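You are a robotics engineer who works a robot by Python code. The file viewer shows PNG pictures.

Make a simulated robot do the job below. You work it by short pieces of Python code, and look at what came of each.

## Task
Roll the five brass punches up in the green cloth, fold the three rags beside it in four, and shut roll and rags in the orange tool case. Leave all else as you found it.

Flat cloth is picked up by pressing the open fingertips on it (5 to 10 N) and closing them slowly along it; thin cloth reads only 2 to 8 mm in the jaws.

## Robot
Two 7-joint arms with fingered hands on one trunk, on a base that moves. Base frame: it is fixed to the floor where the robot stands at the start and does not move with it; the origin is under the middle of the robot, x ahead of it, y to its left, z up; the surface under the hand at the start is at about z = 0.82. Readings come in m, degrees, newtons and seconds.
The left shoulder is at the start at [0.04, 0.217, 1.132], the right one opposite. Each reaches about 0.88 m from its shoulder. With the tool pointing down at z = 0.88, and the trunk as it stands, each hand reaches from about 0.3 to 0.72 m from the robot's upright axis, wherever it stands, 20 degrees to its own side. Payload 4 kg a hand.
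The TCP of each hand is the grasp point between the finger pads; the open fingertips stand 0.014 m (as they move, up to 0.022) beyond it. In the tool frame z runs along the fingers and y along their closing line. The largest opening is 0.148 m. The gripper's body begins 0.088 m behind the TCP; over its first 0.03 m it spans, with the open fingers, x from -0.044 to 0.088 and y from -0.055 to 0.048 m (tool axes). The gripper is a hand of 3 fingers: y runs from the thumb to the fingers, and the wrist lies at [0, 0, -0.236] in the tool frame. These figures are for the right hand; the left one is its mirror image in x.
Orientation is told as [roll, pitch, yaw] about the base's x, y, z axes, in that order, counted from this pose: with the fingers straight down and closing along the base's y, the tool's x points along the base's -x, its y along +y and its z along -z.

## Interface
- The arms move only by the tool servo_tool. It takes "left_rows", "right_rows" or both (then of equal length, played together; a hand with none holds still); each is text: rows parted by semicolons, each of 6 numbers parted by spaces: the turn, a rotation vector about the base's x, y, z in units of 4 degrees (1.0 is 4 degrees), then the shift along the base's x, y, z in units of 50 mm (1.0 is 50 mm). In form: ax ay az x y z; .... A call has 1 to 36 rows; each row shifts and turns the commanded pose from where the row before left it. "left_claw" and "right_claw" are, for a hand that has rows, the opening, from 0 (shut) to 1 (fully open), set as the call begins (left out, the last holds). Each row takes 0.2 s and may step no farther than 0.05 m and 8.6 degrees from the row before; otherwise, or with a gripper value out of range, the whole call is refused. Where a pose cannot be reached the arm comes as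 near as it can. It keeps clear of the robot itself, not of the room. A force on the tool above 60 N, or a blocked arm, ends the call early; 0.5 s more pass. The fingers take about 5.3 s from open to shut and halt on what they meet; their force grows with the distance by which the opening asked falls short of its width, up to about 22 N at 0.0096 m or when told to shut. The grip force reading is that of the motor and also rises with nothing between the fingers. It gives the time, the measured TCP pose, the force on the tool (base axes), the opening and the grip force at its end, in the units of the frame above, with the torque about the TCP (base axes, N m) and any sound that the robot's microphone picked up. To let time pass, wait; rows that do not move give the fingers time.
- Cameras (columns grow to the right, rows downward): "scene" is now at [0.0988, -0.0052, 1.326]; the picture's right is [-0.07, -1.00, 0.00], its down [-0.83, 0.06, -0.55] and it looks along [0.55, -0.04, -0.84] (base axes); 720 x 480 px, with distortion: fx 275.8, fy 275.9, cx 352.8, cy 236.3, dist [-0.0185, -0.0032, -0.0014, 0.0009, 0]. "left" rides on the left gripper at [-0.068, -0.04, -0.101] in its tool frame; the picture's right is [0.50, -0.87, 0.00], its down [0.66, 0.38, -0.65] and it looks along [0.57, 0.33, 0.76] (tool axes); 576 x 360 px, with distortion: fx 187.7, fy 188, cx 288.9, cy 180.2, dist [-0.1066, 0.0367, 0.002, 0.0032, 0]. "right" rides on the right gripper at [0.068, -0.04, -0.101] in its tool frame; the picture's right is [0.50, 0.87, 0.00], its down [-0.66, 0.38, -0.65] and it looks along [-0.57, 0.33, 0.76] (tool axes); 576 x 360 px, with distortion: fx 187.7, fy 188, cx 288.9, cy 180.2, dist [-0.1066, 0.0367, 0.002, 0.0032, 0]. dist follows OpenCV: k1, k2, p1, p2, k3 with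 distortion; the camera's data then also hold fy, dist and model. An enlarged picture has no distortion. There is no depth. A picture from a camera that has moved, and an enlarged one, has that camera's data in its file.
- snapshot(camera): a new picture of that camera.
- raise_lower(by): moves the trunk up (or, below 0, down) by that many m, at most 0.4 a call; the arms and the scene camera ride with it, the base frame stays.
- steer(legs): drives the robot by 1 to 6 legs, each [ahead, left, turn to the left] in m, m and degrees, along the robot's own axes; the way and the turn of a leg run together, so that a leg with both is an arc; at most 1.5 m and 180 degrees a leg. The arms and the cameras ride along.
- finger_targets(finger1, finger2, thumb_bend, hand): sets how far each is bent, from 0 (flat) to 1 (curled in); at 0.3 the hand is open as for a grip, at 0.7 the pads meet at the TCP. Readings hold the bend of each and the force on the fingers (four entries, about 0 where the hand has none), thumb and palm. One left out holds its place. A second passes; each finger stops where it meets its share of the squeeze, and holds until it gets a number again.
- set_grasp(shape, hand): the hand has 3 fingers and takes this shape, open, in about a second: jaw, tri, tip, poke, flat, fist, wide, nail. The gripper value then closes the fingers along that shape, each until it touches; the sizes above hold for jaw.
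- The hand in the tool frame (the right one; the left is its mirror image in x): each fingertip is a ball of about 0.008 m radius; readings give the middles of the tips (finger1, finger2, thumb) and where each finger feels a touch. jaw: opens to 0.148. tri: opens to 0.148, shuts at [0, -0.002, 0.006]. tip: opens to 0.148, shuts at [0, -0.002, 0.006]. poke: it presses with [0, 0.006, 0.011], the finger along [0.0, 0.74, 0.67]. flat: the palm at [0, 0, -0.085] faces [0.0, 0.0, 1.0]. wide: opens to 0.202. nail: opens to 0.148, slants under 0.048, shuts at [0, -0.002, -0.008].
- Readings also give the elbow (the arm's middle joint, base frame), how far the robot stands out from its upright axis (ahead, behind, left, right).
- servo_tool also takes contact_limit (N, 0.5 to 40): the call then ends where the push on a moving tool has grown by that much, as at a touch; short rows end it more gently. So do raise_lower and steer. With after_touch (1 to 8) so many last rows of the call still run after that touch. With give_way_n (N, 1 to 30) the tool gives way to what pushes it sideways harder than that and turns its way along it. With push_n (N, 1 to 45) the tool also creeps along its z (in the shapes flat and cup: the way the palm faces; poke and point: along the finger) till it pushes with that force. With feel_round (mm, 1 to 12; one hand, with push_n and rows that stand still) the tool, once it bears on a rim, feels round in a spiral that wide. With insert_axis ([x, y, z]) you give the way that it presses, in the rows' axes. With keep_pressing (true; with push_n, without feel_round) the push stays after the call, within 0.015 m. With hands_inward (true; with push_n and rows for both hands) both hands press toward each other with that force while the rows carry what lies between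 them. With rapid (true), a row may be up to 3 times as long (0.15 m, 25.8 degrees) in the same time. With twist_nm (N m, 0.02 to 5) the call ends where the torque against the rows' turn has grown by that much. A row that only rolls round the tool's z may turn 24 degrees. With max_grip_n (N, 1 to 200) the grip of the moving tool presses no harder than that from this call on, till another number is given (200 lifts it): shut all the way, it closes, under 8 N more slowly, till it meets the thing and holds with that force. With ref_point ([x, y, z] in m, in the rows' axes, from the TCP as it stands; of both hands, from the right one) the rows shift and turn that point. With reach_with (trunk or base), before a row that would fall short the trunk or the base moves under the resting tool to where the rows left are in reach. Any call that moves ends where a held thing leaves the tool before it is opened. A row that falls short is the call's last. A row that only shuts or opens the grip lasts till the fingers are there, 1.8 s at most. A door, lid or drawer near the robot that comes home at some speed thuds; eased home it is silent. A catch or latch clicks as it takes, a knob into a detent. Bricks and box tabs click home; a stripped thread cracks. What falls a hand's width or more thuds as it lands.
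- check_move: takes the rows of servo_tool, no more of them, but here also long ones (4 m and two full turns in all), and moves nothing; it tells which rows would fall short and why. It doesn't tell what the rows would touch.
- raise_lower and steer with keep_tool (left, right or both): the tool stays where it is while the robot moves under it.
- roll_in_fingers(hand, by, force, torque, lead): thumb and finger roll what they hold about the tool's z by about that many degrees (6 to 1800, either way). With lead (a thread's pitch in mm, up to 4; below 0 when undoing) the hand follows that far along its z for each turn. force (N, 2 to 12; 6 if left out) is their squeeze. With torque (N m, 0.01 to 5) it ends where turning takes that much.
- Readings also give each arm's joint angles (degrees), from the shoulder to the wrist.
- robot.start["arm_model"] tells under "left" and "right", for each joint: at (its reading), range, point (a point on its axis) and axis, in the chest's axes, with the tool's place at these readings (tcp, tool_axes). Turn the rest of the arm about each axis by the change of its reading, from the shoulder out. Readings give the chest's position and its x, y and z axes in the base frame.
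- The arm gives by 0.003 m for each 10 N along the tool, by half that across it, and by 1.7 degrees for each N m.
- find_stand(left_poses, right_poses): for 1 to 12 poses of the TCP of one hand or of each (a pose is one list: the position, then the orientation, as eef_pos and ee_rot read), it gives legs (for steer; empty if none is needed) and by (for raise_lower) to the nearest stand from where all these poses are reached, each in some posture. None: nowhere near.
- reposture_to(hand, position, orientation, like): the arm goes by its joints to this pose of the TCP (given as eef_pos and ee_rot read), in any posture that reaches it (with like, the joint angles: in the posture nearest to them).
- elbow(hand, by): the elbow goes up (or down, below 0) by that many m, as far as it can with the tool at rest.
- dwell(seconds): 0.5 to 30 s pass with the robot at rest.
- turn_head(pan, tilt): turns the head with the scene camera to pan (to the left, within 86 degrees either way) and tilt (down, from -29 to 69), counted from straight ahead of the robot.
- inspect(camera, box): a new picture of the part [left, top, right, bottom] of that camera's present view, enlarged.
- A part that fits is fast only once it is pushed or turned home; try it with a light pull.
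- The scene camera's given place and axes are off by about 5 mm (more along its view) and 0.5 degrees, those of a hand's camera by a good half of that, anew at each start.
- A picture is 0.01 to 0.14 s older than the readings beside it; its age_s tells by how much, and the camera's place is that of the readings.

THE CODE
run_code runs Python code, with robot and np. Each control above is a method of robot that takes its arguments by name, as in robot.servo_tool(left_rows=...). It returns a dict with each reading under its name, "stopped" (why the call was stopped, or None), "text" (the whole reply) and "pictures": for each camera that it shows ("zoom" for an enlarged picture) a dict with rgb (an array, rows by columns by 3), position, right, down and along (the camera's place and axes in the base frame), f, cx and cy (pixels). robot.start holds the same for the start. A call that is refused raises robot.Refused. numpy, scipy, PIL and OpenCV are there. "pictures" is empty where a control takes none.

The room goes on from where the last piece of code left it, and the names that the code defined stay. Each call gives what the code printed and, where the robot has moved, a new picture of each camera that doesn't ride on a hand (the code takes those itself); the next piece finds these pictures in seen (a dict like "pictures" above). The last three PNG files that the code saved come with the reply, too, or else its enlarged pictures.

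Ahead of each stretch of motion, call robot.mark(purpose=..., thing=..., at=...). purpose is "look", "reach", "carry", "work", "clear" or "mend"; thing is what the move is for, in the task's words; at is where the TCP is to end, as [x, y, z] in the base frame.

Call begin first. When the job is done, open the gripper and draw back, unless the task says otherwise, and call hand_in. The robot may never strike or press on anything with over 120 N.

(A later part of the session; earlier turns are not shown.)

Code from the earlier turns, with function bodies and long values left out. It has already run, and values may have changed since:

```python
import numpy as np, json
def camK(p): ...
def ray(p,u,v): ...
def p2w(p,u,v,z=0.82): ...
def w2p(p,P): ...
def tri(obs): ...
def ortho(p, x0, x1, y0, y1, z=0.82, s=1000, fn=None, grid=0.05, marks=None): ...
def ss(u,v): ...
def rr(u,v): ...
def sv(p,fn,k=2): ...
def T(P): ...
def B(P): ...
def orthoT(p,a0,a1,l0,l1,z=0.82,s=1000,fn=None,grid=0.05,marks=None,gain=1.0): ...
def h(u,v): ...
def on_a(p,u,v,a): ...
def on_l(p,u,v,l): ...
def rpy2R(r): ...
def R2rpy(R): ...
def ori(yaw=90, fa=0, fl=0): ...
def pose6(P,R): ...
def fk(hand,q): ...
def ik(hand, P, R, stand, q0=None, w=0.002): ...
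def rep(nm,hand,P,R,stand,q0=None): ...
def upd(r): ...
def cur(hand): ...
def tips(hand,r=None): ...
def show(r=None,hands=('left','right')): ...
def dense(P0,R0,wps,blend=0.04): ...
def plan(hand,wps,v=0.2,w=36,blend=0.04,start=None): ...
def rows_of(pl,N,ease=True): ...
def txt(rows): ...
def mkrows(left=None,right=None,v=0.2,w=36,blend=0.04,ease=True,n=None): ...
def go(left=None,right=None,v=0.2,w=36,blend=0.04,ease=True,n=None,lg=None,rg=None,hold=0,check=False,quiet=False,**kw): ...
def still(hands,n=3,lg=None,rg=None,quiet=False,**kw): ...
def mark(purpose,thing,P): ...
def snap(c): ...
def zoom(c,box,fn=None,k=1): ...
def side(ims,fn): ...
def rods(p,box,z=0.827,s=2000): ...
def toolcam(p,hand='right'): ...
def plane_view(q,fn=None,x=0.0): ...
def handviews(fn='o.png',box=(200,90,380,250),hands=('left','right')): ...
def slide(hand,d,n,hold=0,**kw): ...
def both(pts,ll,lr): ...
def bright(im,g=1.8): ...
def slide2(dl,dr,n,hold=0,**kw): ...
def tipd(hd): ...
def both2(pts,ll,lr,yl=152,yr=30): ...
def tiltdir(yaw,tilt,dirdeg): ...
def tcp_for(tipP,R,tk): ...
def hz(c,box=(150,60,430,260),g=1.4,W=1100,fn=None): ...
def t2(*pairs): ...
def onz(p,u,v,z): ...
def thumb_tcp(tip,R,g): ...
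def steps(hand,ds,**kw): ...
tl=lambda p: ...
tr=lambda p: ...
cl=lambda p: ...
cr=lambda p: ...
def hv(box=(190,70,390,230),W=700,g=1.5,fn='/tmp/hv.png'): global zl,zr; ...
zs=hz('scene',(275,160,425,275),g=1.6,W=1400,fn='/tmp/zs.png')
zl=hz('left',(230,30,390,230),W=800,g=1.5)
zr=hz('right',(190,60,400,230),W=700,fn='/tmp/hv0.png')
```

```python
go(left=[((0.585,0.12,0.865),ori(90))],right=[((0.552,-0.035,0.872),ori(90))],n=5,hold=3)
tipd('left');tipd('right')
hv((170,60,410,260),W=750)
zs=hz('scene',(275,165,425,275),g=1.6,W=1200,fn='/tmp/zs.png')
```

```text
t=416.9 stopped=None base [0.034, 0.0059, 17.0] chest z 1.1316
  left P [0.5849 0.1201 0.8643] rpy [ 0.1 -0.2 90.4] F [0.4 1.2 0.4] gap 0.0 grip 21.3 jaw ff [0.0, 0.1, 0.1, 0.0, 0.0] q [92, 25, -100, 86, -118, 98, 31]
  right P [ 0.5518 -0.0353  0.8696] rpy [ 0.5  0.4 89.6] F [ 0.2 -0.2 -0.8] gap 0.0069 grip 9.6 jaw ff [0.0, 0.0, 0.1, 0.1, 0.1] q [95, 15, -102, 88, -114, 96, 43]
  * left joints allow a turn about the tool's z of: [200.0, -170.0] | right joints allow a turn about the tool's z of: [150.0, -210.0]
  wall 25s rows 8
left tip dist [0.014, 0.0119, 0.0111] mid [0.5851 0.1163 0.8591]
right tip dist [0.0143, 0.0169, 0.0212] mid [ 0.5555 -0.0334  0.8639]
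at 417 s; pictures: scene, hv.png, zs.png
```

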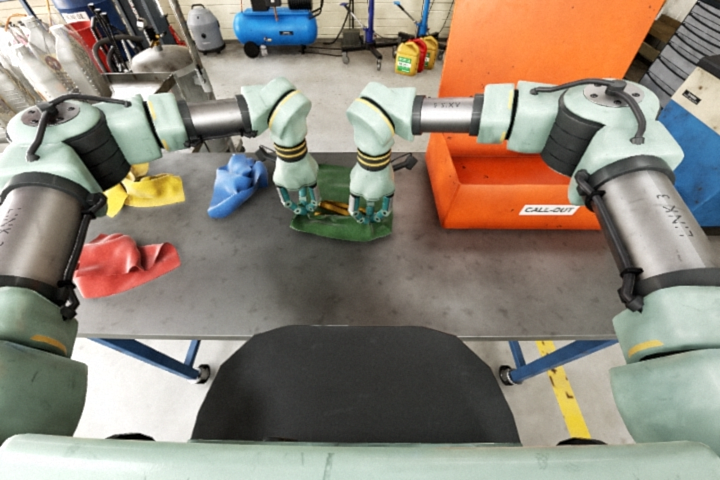

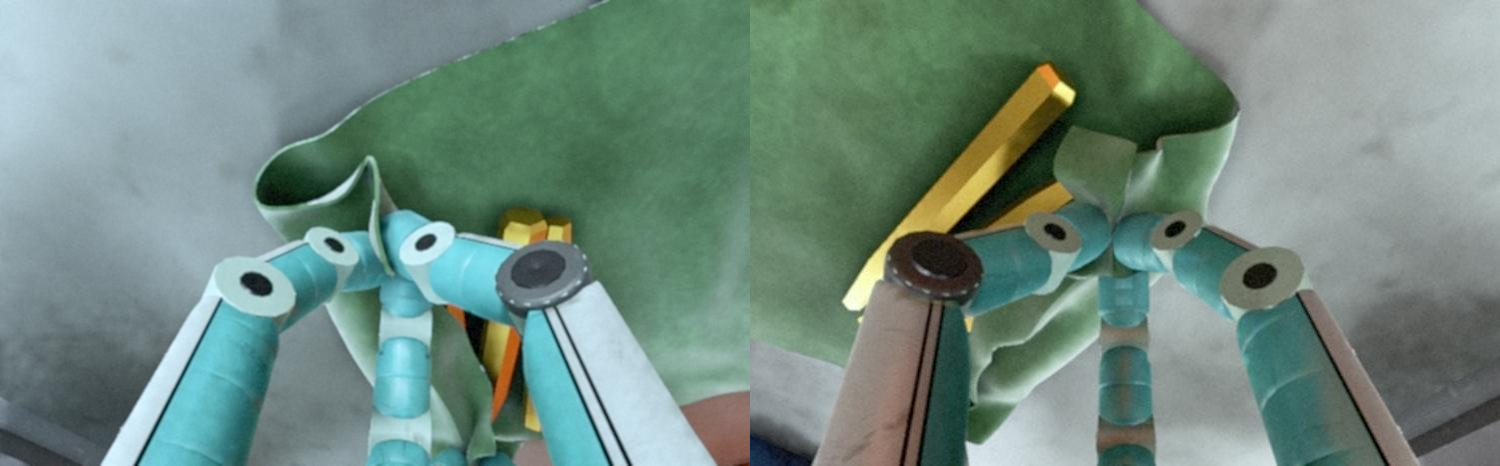

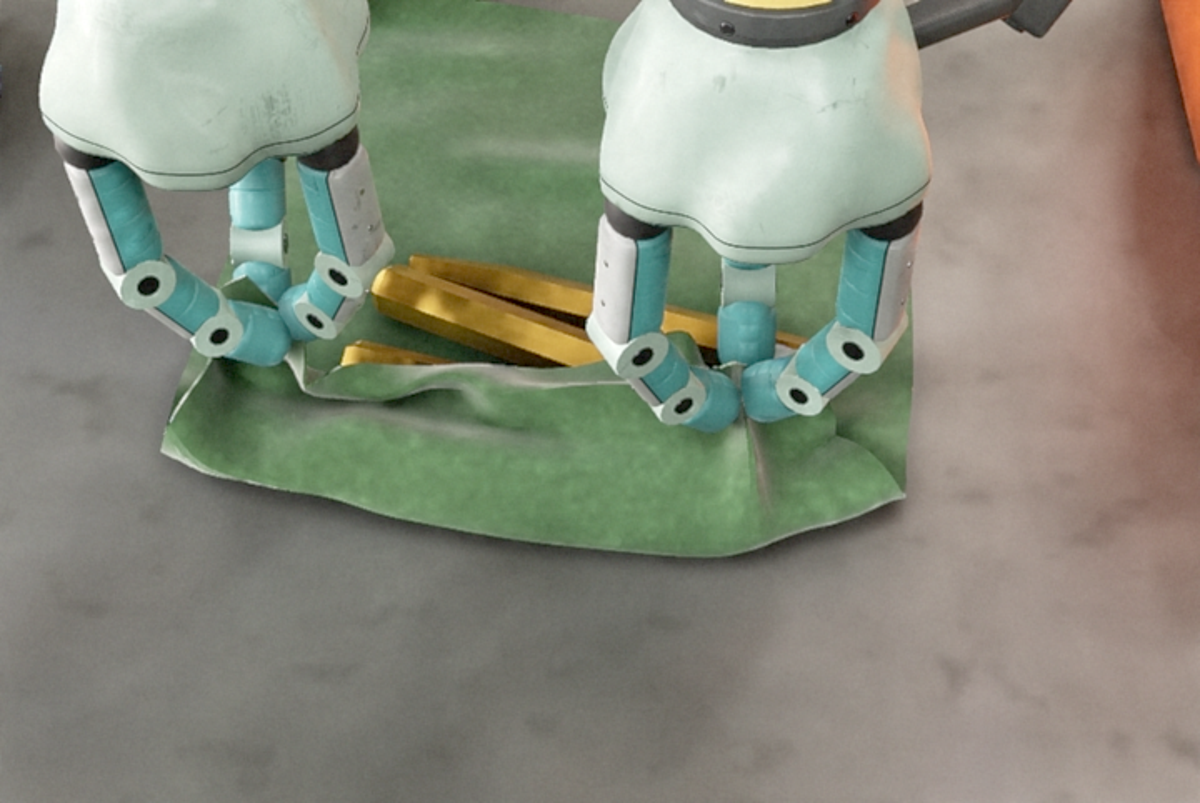

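```python
mark('mend','green cloth',(0.375,-0.05,0.85))
go(left=[((0.545,0.118,0.872),ori(90)),((0.50,0.114,0.858),ori(90)),((0.378,0.105,0.848),ori(90))],right=[((0.515,-0.036,0.876),ori(90)),((0.47,-0.040,0.858),ori(90)),((0.372,-0.05,0.848),ori(90))],v=0.08,right_claw=0,left_claw=0,max_grip_n=200)
tipd('left');tipd('right')
hv((150,20,430,240),W=750)
z=zoom('scene',[270,165,430,325],'/tmp/z.png')
orthoT(z,0.34,0.74,-0.16,0.20,z=0.83,s=2300,fn='/tmp/o.png',grid=0.02,gain=1.5)
```

```text
t=420.4 stopped=None base [0.034, 0.0059, 17.0] chest z 1.1316
  left P [0.378  0.1042 0.8484] rpy [ 0.   0.2 89.4] F [1.2 0.7 0.8] gap 0.0 grip 22.3 jaw ff [0.0, 0.1, 0.1, 0.0, 0.0] q [88, 32, -98, 133, -130, 102, 69]
  right P [ 0.3724 -0.0503  0.8477] rpy [-0.3 -0.1 90.1] F [ 2.8 -0.  -0.3] gap 0.0072 grip 10.2 jaw ff [0.1, 0.0, 0.0, 0.1, 0.0] q [90, 21, -101, 129, -127, 98, 79]
  * left joints allow a turn about the tool's z of: [270.0, -130.0] | right joints allow a turn about the tool's z of: [130.0, -270.0]
  wall 31s rows 15
left tip dist [0.014, 0.0119, 0.0111] mid [0.3781 0.1004 0.8432]
right tip dist [0.0145, 0.0163, 0.0212] mid [ 0.3764 -0.0485  0.8419]
at 420 s; pictures: scene, hv.png, z.png, o.png
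```

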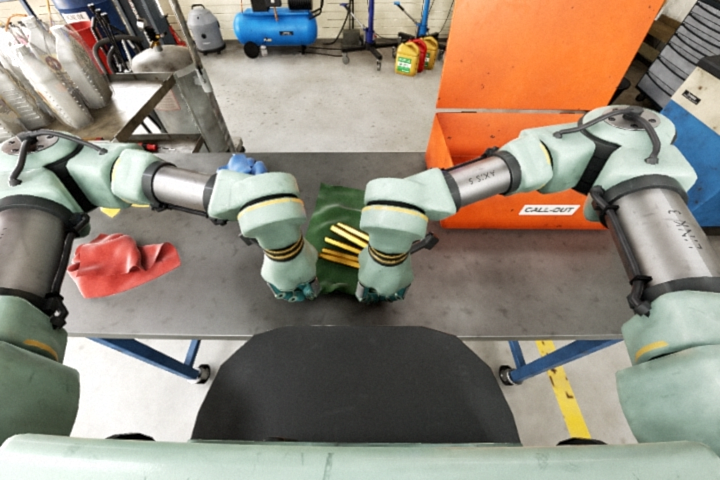

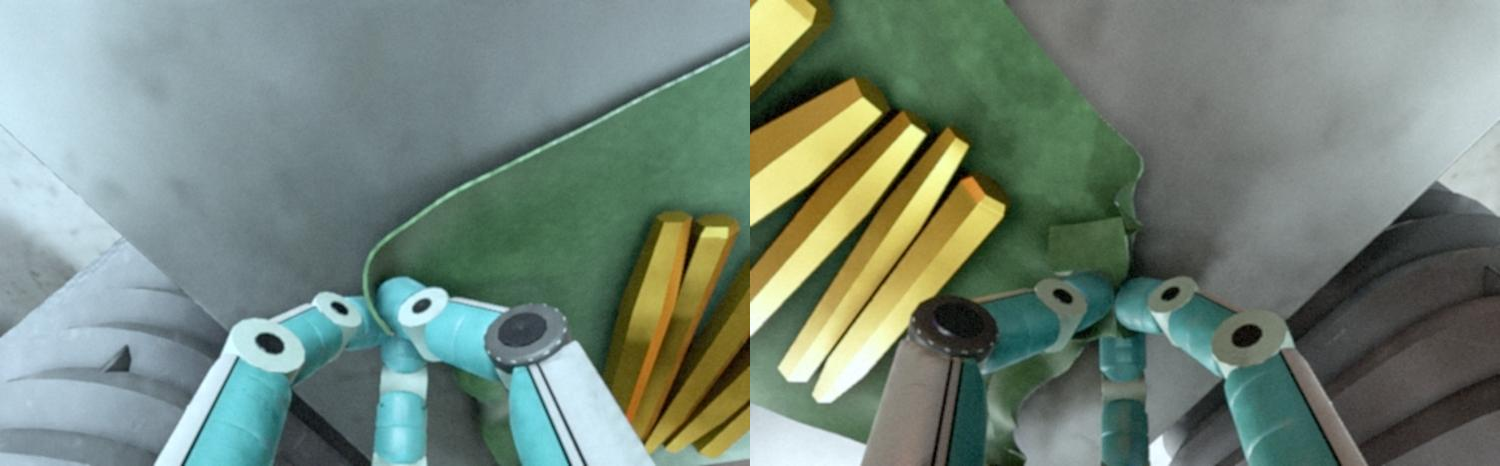

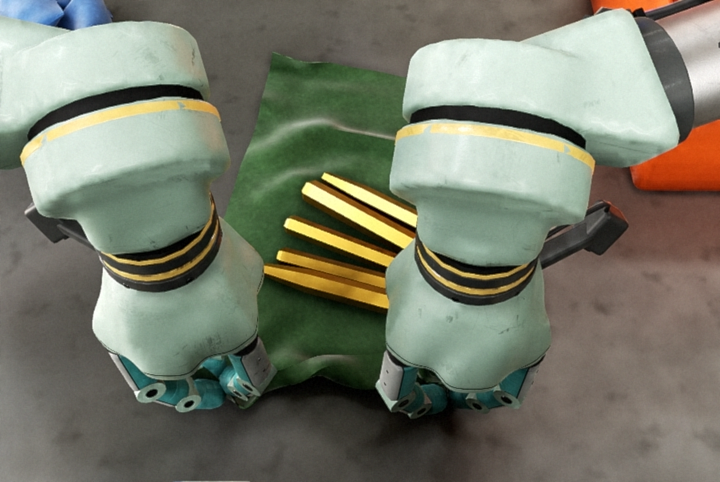

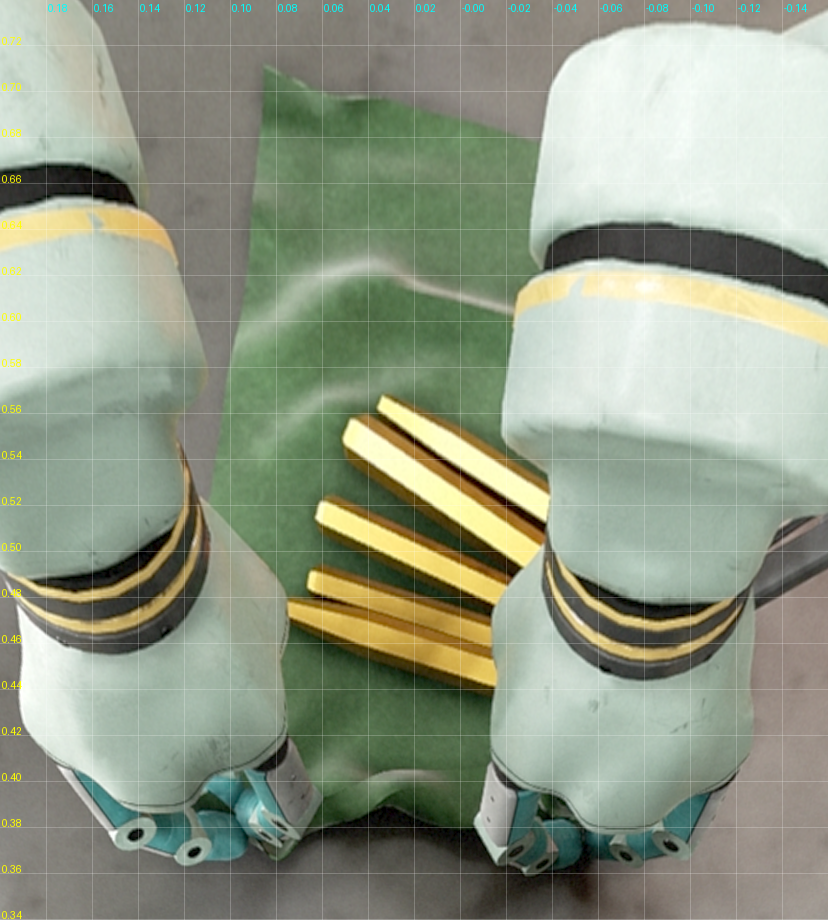

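```python
th=np.radians(8); U=np.array([np.cos(th),-np.sin(th),0]); V=np.array([np.sin(th),np.cos(th),0]); O=np.array([0.378,0.104,0])
def cf(u,v,z): return O+u*U+v*V+np.array([0,0,z])
print((cur('right')[0]-O)@U,(cur('right')[0]-O)@V)
mark('mend','green cloth',cf(0.185,-0.158,0.92))
L=[(0.04,0.89),(0.11,0.905),(0.152,0.912),(0.195,0.932)]
R=[(0.04,0.878),(0.10,0.893),(0.143,0.899),(0.186,0.919)]
go(left=[(cf(u,0,z),ori(86)) for u,z in L],right=[(cf(u,-0.157,z),ori(95)) for u,z in R],v=0.06,blend=0.02,hold=1)
tipd('left');tipd('right')
hv((150,40,430,260),W=750)
z=zoom('scene',[270,150,430,310],'/tmp/z.png')
```

```text
0.015888059291104605 -0.15355346787733629
t=424.9 stopped=None base [0.034, 0.0059, 17.0] chest z 1.1316
  left P [0.5712 0.0769 0.9312] rpy [-0.1  0.2 86.5] F [-0.6  1.1  0.6] gap 0.0 grip 21.8 jaw ff [0.0, 0.1, 0.0, 0.0, 0.1] q [99, 21, -97, 87, -114, 104, 29]
  right P [ 0.5404 -0.0773  0.9193] rpy [ 0.1 -0.1 94.8] F [-0.6  0.3 -1.4] gap 0.0072 grip 9.5 jaw ff [0.1, 0.0, 0.0, 0.1, 0.0] q [101, 22, -101, 95, -111, 99, 36]
  * left joints allow a turn about the tool's z of: [200.0, -170.0] | right joints allow a turn about the tool's z of: [160.0, -210.0]
  wall 26s rows 21
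left tip dist [0.014, 0.0119, 0.0111] mid [0.5712 0.0731 0.926 ]
right tip dist [0.0149, 0.0163, 0.0216] mid [ 0.5442 -0.0751  0.9131]
at 425 s; pictures: scene, hv.png, z.png
```

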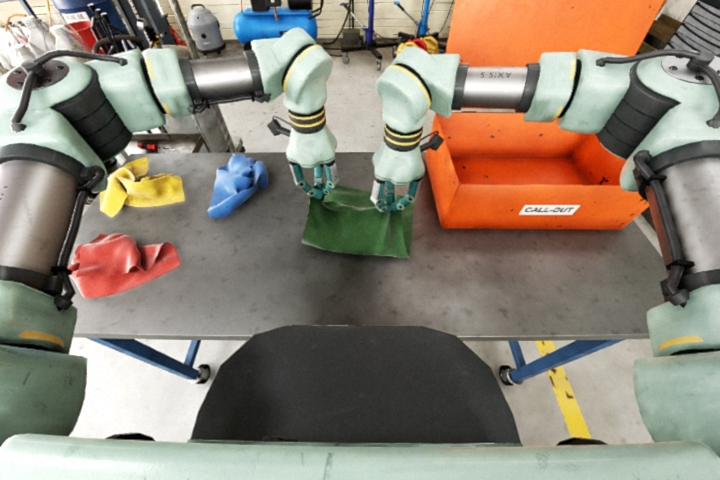

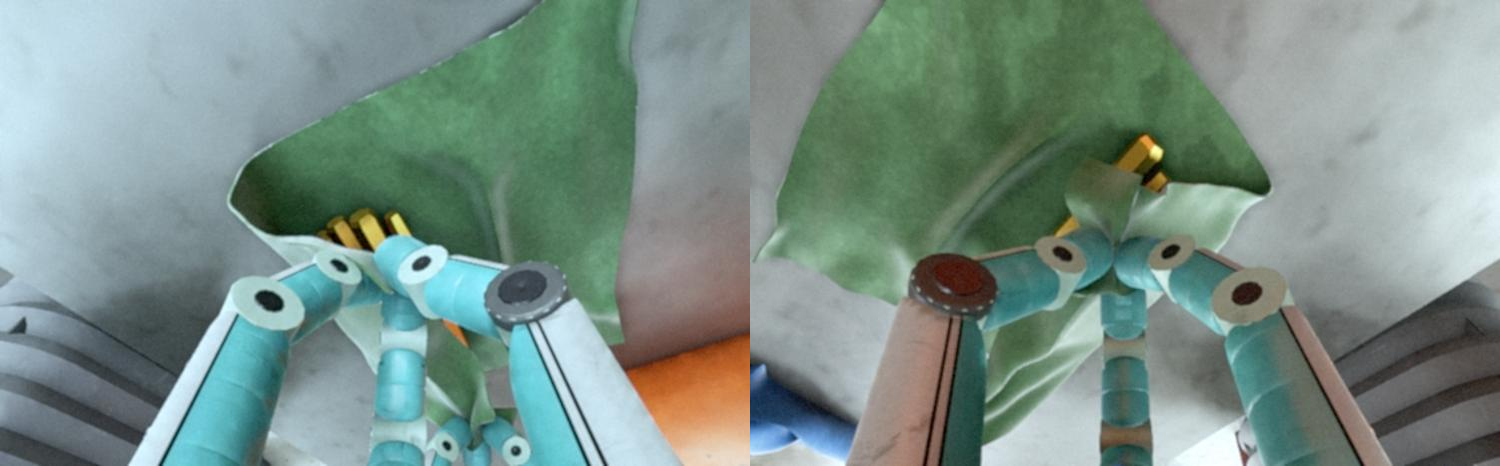

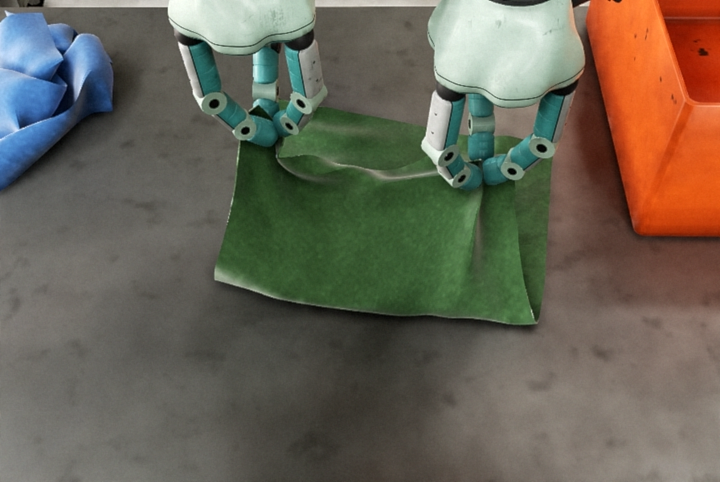

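```python
mark('mend','green cloth',cf(0.305,-0.16,0.86))
L=[(0.245,0.95),(0.29,0.953),(0.318,0.915),(0.322,0.868)]
R=[(0.235,0.937),(0.278,0.938),(0.303,0.905),(0.305,0.866)]
go(left=[(cf(u,0.004,z),ori(84,3)) for u,z in L],right=[(cf(u,-0.163,z),ori(100,2)) for u,z in R],v=0.07,blend=0.02,hold=1)
tipd('left');tipd('right')
hv((150,40,430,260),W=750)
z=zoom('scene',[270,150,430,310],'/tmp/z.png')
a=orthoT(snap('left'),0.56,0.76,-0.02,0.16,z=0.824,s=3000,grid=0.02,gain=1.4,marks=tips('left'))
b=orthoT(snap('right'),0.54,0.74,-0.19,-0.01,z=0.824,s=3000,grid=0.02,gain=1.4,marks=tips('right'))
side([a,b],'/tmp/o2.png')
```

```text
t=429.5 stopped=None base [0.034, 0.0059, 17.0] chest z 1.1316
  left P [0.6974 0.0629 0.8686] rpy [-3.1 -0.5 83.7] F [0.6 0.7 1.1] gap 0.0 grip 21.8 jaw ff [0.0, 0.0, 0.0, 0.0, 0.0] q [91, 3, -102, 41, -112, 97, 2]
  right P [ 0.6579 -0.1004  0.8658] rpy [ -2.2   0.5 100. ] F [-0.3  0.8  0.4] gap 0.0072 grip 9.4 jaw ff [0.0, 0.1, 0.1, 0.0, 0.0] q [94, 14, -105, 63, -110, 93, 10]
  * left joints allow a turn about the tool's z of: [170.0, -180.0] | right joints allow a turn about the tool's z of: [170.0, -180.0]
  wall 24s rows 17
left tip dist [0.0136, 0.0115, 0.0109] mid [0.697  0.0588 0.8633]
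right tip dist [0.0149, 0.0163, 0.0216] mid [ 0.6617 -0.0979  0.8597]
at 429 s; pictures: scene, hv.png, z.png, o2.png
```

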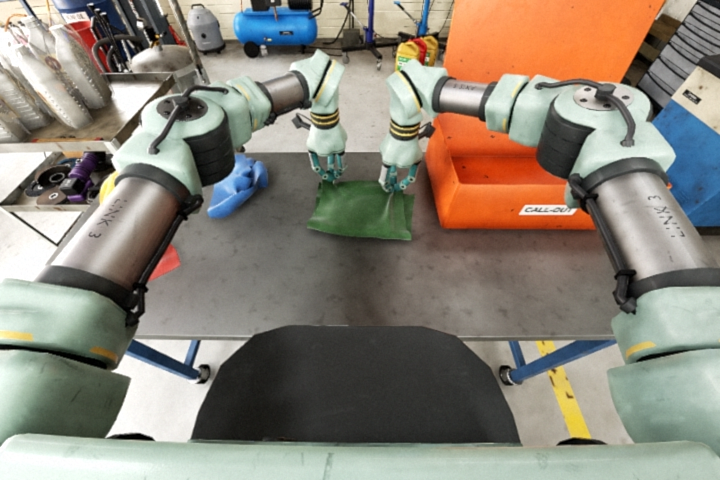

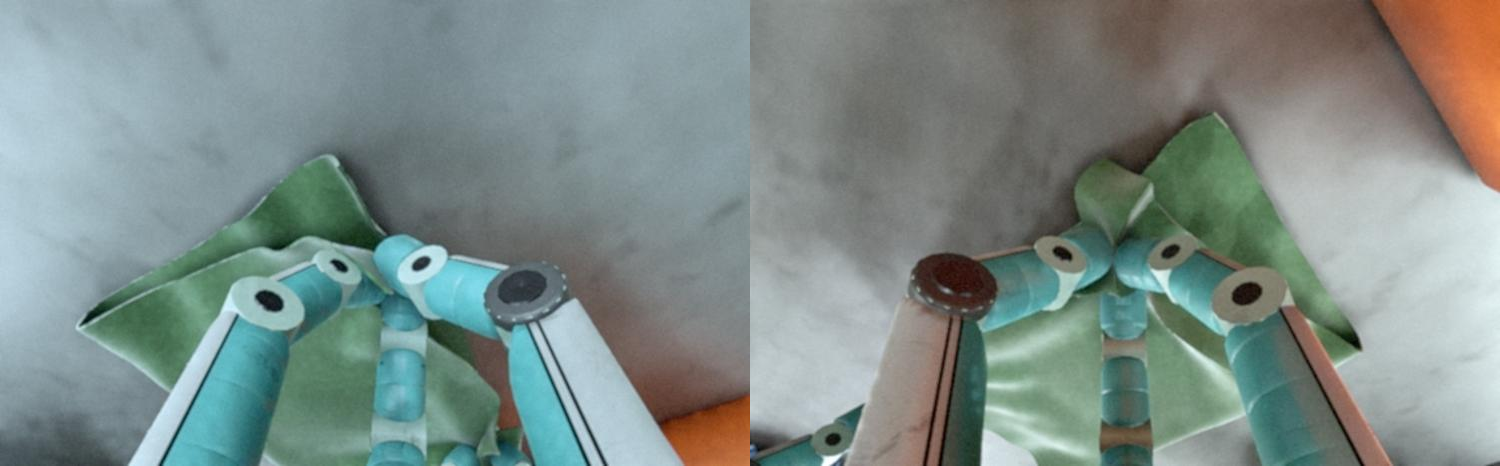

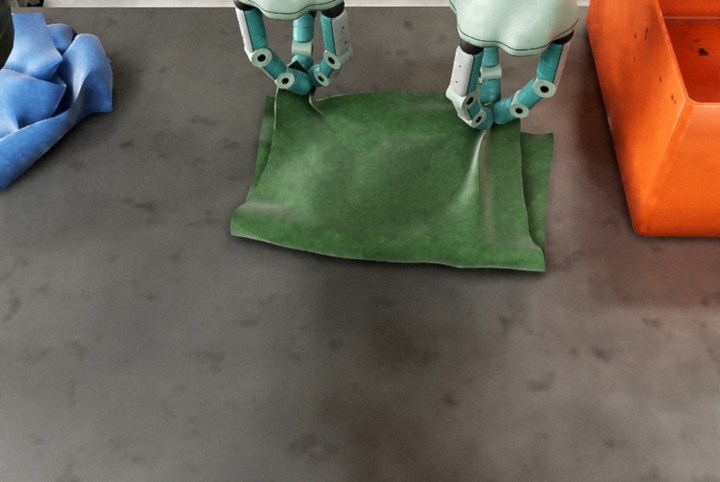

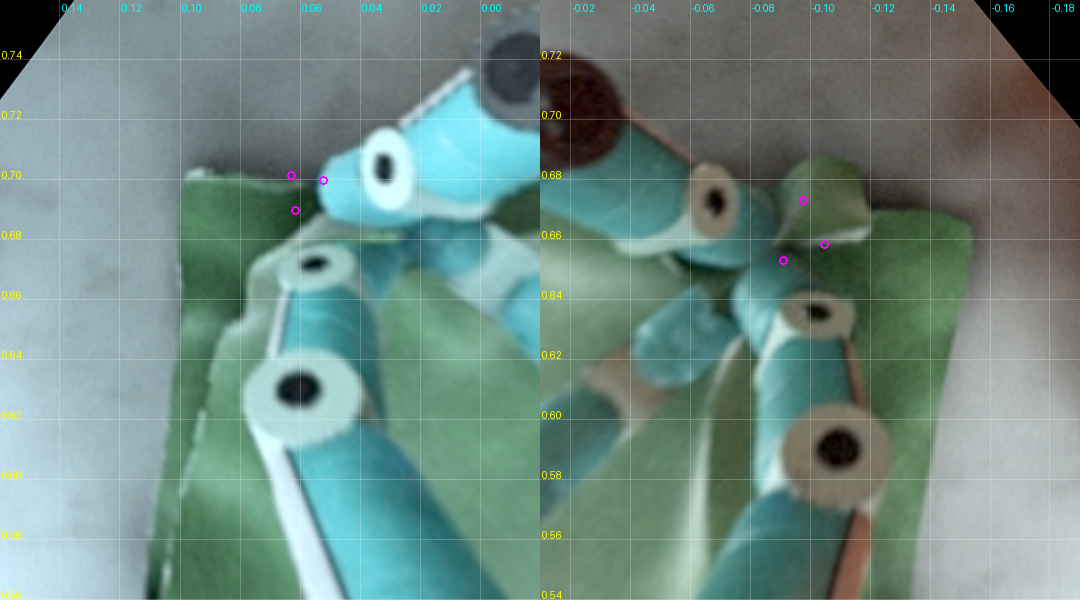

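```python
go(left=[(cf(0.312,0.014,0.846),ori(83,3))],right=[(cf(0.292,-0.172,0.846),ori(92,1))],n=3,quiet=True)
mark('reach','green cloth',cf(0.285,-0.186,0.865))
still(('left','right'),6,lg=0.045,rg=0.045,quiet=True)
go(left=[(cf(0.308,0.012,0.868),ori(82,1)),(cf(0.285,-0.010,0.872),ori(82))],right=[(cf(0.290,-0.176,0.868),ori(86)),(cf(0.285,-0.185,0.872),ori(82))],v=0.06,blend=0.01,hold=1)
print(tips('left').round(4),tips('right').round(4))
hv((150,40,430,260),W=750)
z=zoom('scene',[290,160,430,270],'/tmp/z.png')
a=orthoT(snap('left'),0.56,0.74,-0.04,0.14,z=0.825,s=3300,grid=0.02,gain=1.4,marks=tips('left'))
b=orthoT(snap('right'),0.54,0.72,-0.19,-0.01,z=0.825,s=3300,grid=0.02,gain=1.4,marks=tips('right'))
side([a,b],'/tmp/o2.png')
```

```text
t=434.4 stopped=None base [0.034, 0.0059, 17.0] chest z 1.1316
  left P [0.6585 0.0549 0.8714] rpy [ 0.2 -0.2 81.6] F [1.4 0.5 0.8] gap 0.0466 grip 0.0 jaw ff [0.0, 0.0, 0.1, 0.0, 0.0] q [93, 7, -102, 54, -112, 99, 7]
  right P [ 0.6347 -0.1187  0.8717] rpy [-0.1  0.1 81.9] F [ 0.2 -0.2 -0.5] gap 0.0454 grip 0.1 jaw ff [0.1, 0.0, 0.0, 0.1, 0.0] q [95, 19, -104, 70, -110, 96, 29]
  * left joints allow a turn about the tool's z of: [180.0, -170.0] | right joints allow a turn about the tool's z of: [150.0, -200.0]
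  wall 8s rows 8
[[0.6464 0.084  0.8663]
 [0.6391 0.03   0.8651]
 [0.6886 0.0506 0.8672]] [[ 0.616  -0.1431  0.8655]
 [ 0.6231 -0.0907  0.8662]
 [ 0.6655 -0.1234  0.8659]]
at 434 s; pictures: scene, hv.png, z.png, o2.png
```

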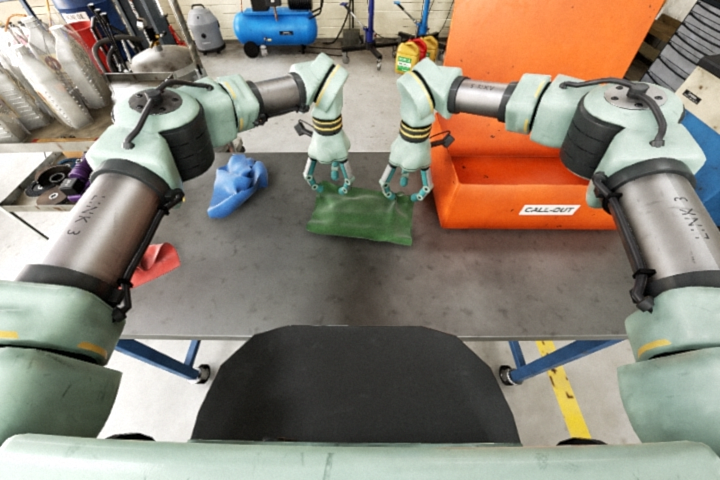

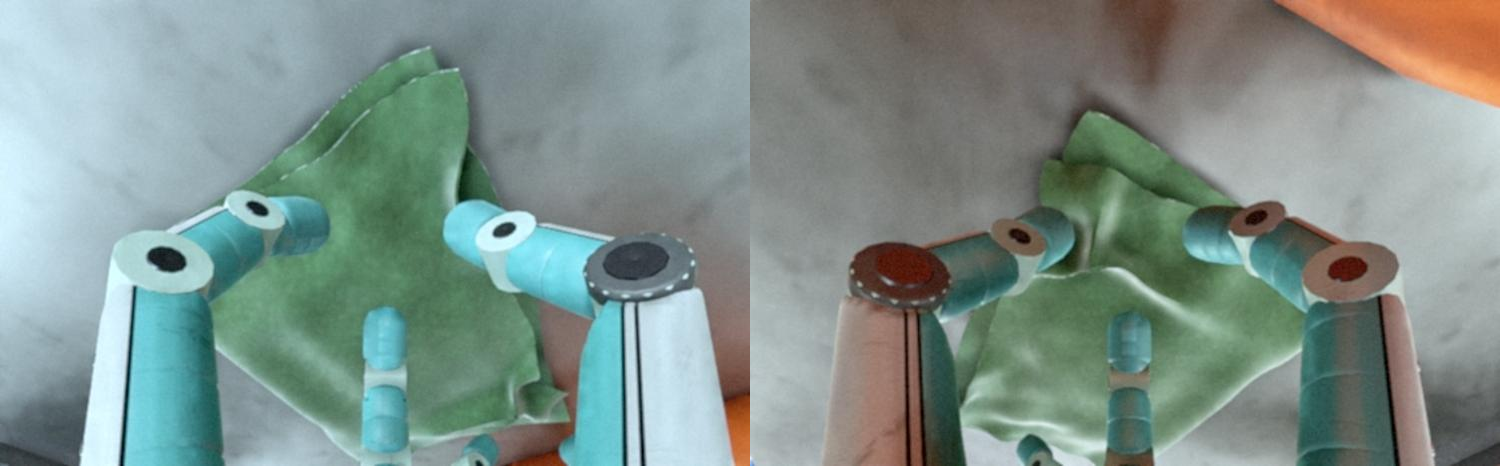

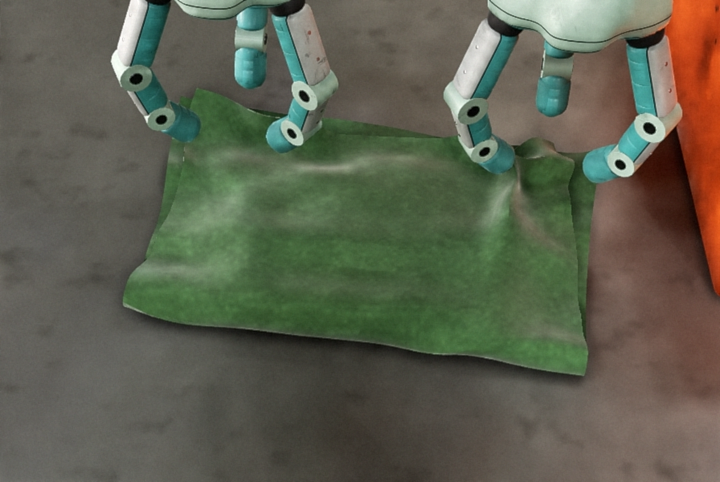

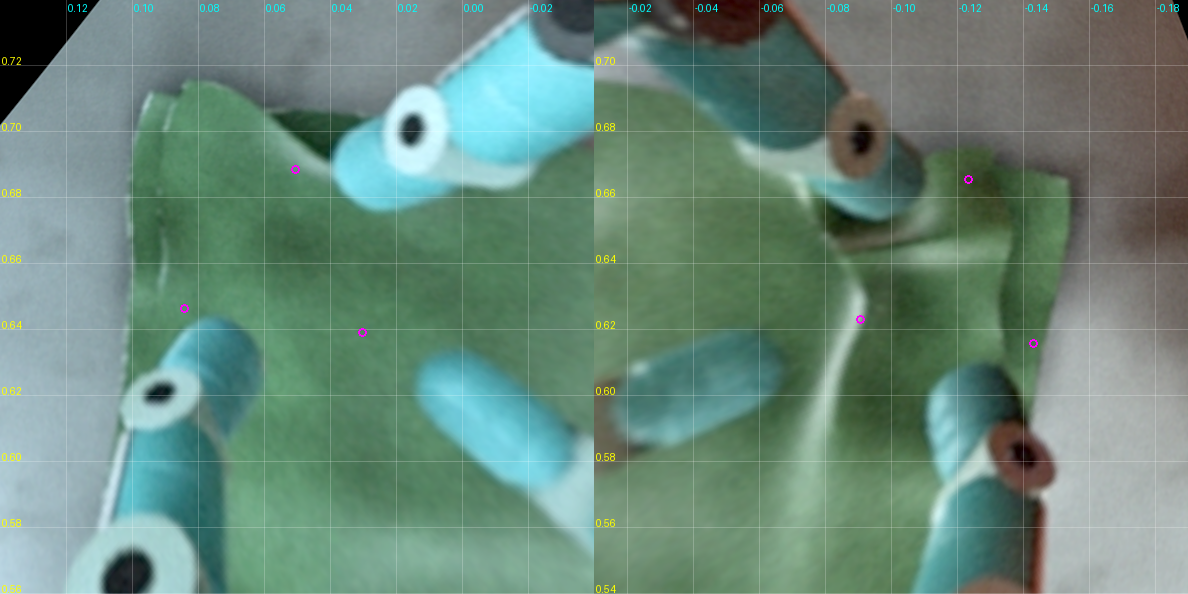

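```python
mark('reach','roll',cf(0.283,-0.180,0.837))
go(left=[(cf(0.287,-0.006,0.8385),ori(82))],right=[(cf(0.282,-0.180,0.8385),ori(82))],n=4,quiet=True)
still(('left','right'),5,push_n=9)
print(tips('left').round(4),tips('right').round(4))
hv((170,50,410,240),fn='/tmp/hv0.png')
```

```text
t=437.5 stopped=None base [0.0339, 0.0059, 17.0] chest z 1.1317
  left P [0.6617 0.0581 0.8368] rpy [-0.2  0.3 82.2] F [0.5 1.1 9.1] gap 0.0442 grip 0.0 jaw ff [0.1, 0.0, 0.1, 0.0, 0.0] q [89, 7, -102, 51, -112, 95, 8]
  right P [ 0.6322 -0.1127  0.8363] rpy [-0.3  0.2 82. ] F [-0.3  1.4  8.8] gap 0.0461 grip 0.0 jaw ff [0.0, 0.0, 0.0, 0.1, 0.1] q [91, 18, -104, 69, -112, 92, 31]
  * left joints allow a turn about the tool's z of: [180.0, -170.0] | right joints allow a turn about the tool's z of: [160.0, -200.0]
[[0.6505 0.0861 0.8312]
 [0.6428 0.034  0.8314]
 [0.6917 0.0537 0.8307]] [[ 0.6134 -0.1367  0.8314]
 [ 0.6207 -0.0849  0.83  ]
 [ 0.6621 -0.1167  0.831 ]]
at 438 s; pictures: scene, hv0.png
```

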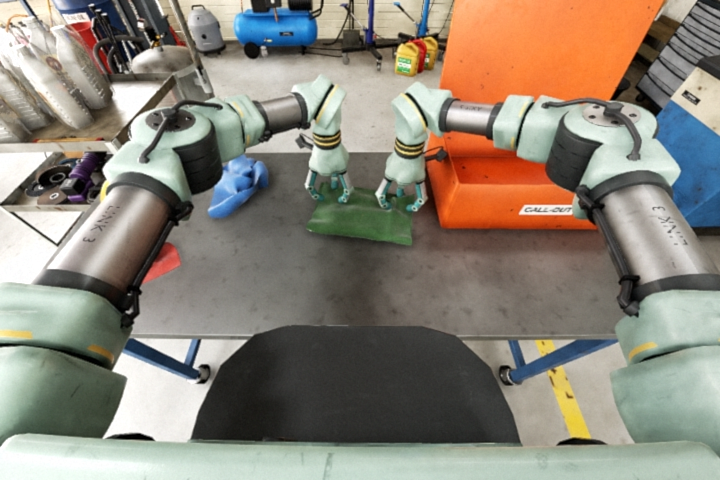

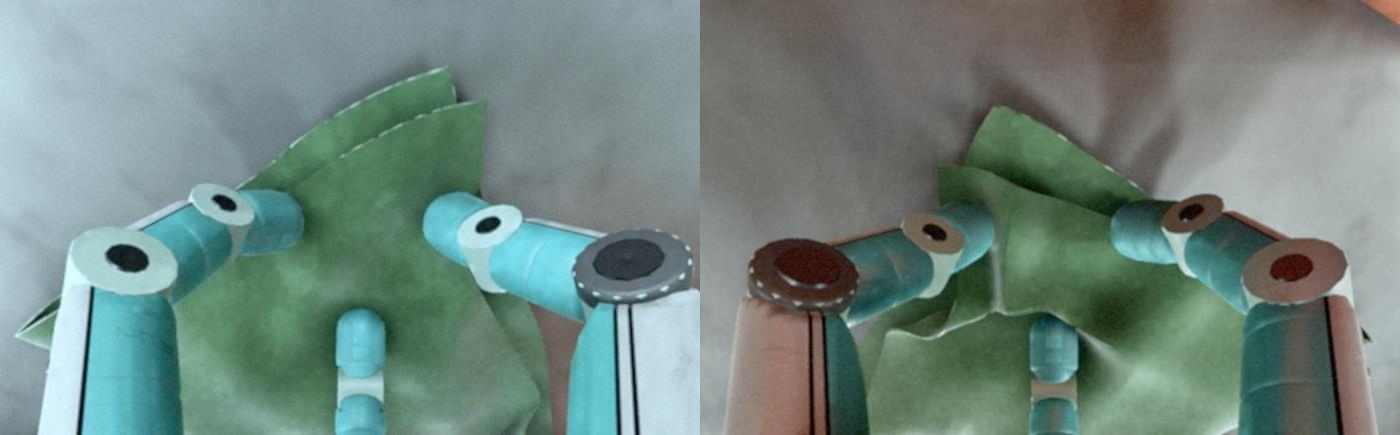

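```python
slide2(-0.011*U-0.017*V,-0.011*U+0.016*V,8,5,left_claw=0,right_claw=0,push_n=9,max_grip_n=200)
tipd('left');tipd('right')
hv((170,50,410,240),fn='/tmp/hv0.png')
mark('carry','roll',cf(0.23,-0.164,0.915))
go(left=[(cf(0.262,-0.023,0.875),ori(82)),(cf(0.232,-0.023,0.915),ori(82))],right=[(cf(0.258,-0.164,0.875),ori(82)),(cf(0.230,-0.164,0.915),ori(82))],v=0.06,hold=2)
tipd('left');tipd('right')
hv((170,50,410,260))
z=zoom('scene',[290,150,430,270],'/tmp/z.png')
```

```text
t=440.5 stopped=None base [0.0339, 0.0059, 17.0] chest z 1.1316
  left P [0.6487 0.0422 0.8363] rpy [-0.2  0.4 82.1] F [-0.2  0.7  8.6] gap 0.006 grip 22.1 jaw ff [0.0, 0.1, 0.1, 0.1, 0.0] q [89, 7, -102, 56, -113, 95, 12]
  right P [ 0.6242 -0.0959  0.8366] rpy [-0.3 -0.2 81.9] F [ 1.2 -1.8  8.3] gap 0.0081 grip 22.3 jaw ff [0.1, 0.1, 0.0, 0.0, 0.1] q [91, 17, -104, 71, -112, 92, 34]
  * left joints allow a turn about the tool's z of: [180.0, -170.0] | right joints allow a turn about the tool's z of: [160.0, -200.0]
left tip dist [0.0157, 0.0165, 0.0148] mid [0.6498 0.0434 0.8308]
right tip dist [0.016, 0.016, 0.0184] mid [ 0.6253 -0.0962  0.8317]
t=443.0 stopped=None base [0.034, 0.0059, 17.0] chest z 1.1316
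  left P [0.6047 0.0493 0.9104] rpy [ 0.2 -0.1 82.2] F [ 0.5 -0.5  0.8] gap 0.006 grip 22.1 jaw ff [0.0, 0.0, 0.0, 0.1, 0.0] q [98, 14, -100, 74, -112, 101, 20]
  right P [ 0.582  -0.0904  0.9104] rpy [ 0.4 -0.1 82. ] F [ 1.   0.3 -2.1] gap 0.0078 grip 21.8 jaw ff [0.1, 0.1, 0.0, 0.1, 0.0] q [99, 21, -102, 84, -110, 99, 40]
  * left joints allow a turn about the tool's z of: [190.0, -170.0] | right joints allow a turn about the tool's z of: [160.0, -210.0]
  wall 22s rows 12
left tip dist [0.0161, 0.0162, 0.0138] mid [0.6064 0.0505 0.9054]
right tip dist [0.016, 0.016, 0.0184] mid [ 0.583  -0.0906  0.9055]
at 443 s; pictures: scene, hv0.png, hv.png, z.png
```

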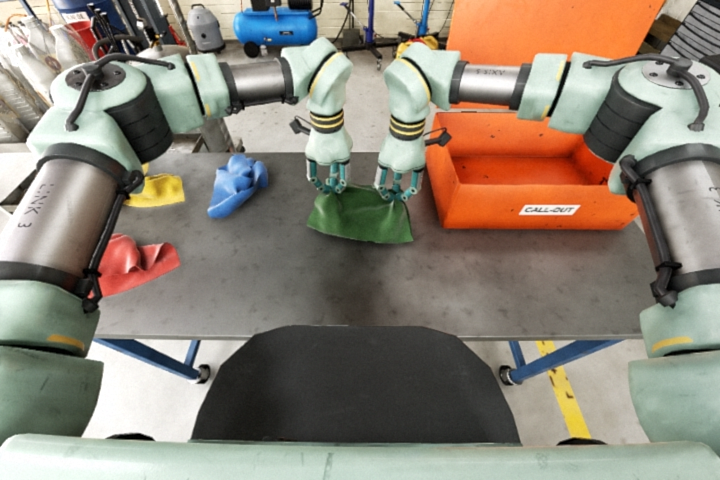

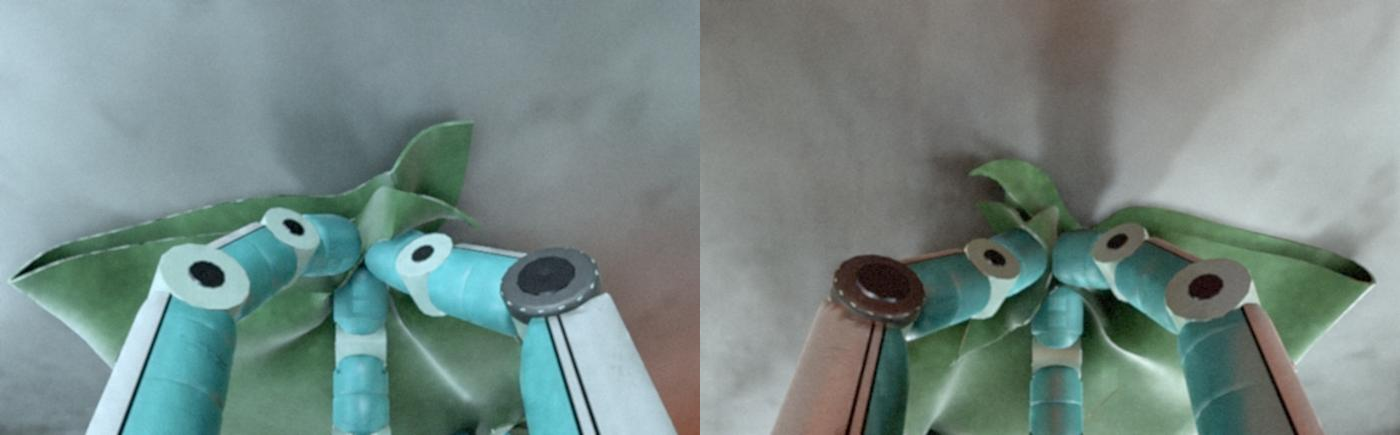

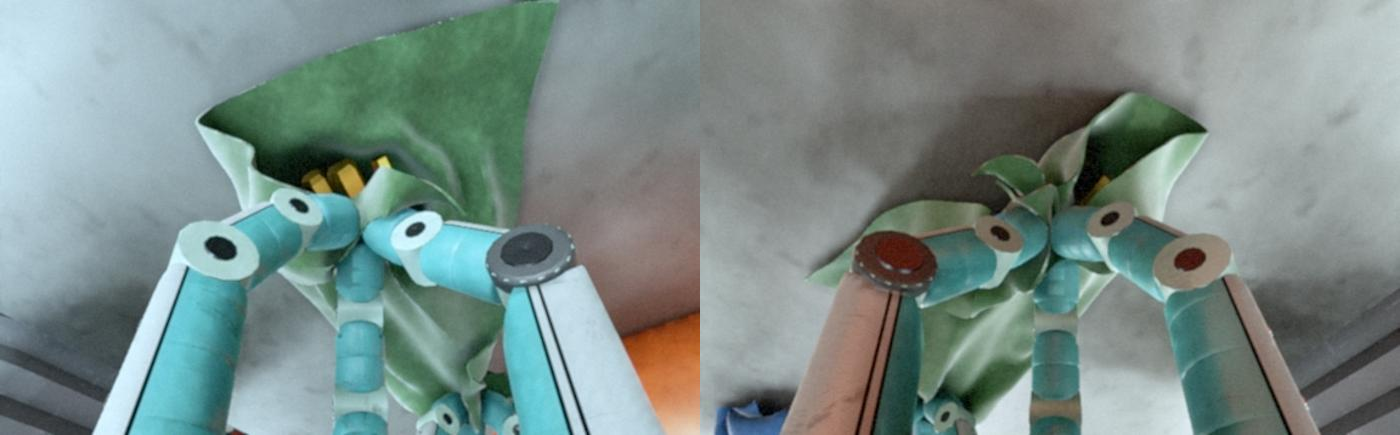

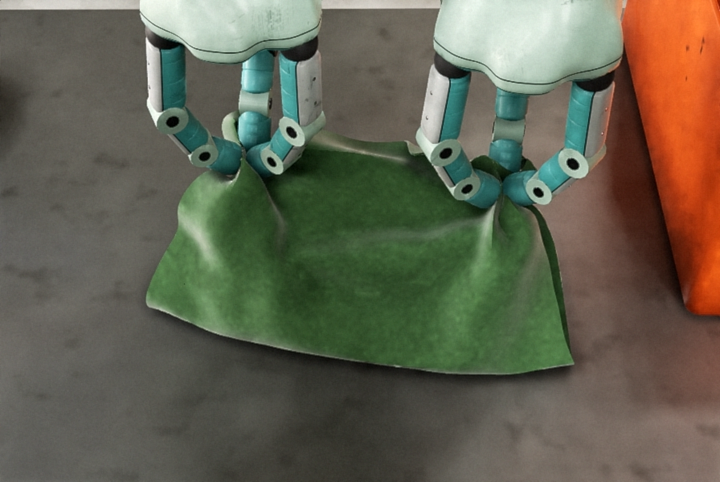

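```python
mark('mend','roll',cf(0.262,-0.028,0.845))
go(left=[(cf(0.252,-0.026,0.875),ori(82)),(cf(0.260,-0.028,0.843),ori(82))],right=[(cf(0.255,-0.166,0.875),ori(82)),(cf(0.266,-0.168,0.845),ori(82))],v=0.08,quiet=True)
still('left',6,lg=0.042,quiet=True)
go(left=[(cf(0.262,-0.026,0.866),ori(82)),(cf(0.283,0.002,0.872),ori(82))],lg=0.05,v=0.06,blend=0.01,hold=1)
print(tips('left').round(4))
zl=hz('left',(170,40,430,250),W=800)
z=zoom('scene',[290,160,430,270],'/tmp/z.png')
orthoT(snap('left'),0.56,0.74,-0.04,0.14,z=0.825,s=4000,grid=0.02,gain=1.4,marks=tips('left'),fn='/tmp/o2.png')
```

```text
t=448.9 stopped=None base [0.034, 0.0059, 17.0] chest z 1.1316
  left P [0.6584 0.0661 0.8714] rpy [ 0.   0.3 82.2] F [0.8 0.2 1.2] gap 0.05 grip 0.0 jaw ff [0.0, 0.1, 0.0, 0.0, 0.1] q [93, 9, -102, 56, -111, 98, 8]
  * left joints allow a turn about the tool's z of: [180.0, -170.0]
  wall 13s rows 8
[[0.6463 0.096  0.8654]
 [0.6392 0.0404 0.8652]
 [0.6901 0.0618 0.8656]]
at 449 s; pictures: scene, hl.png, z.png, o2.png
```

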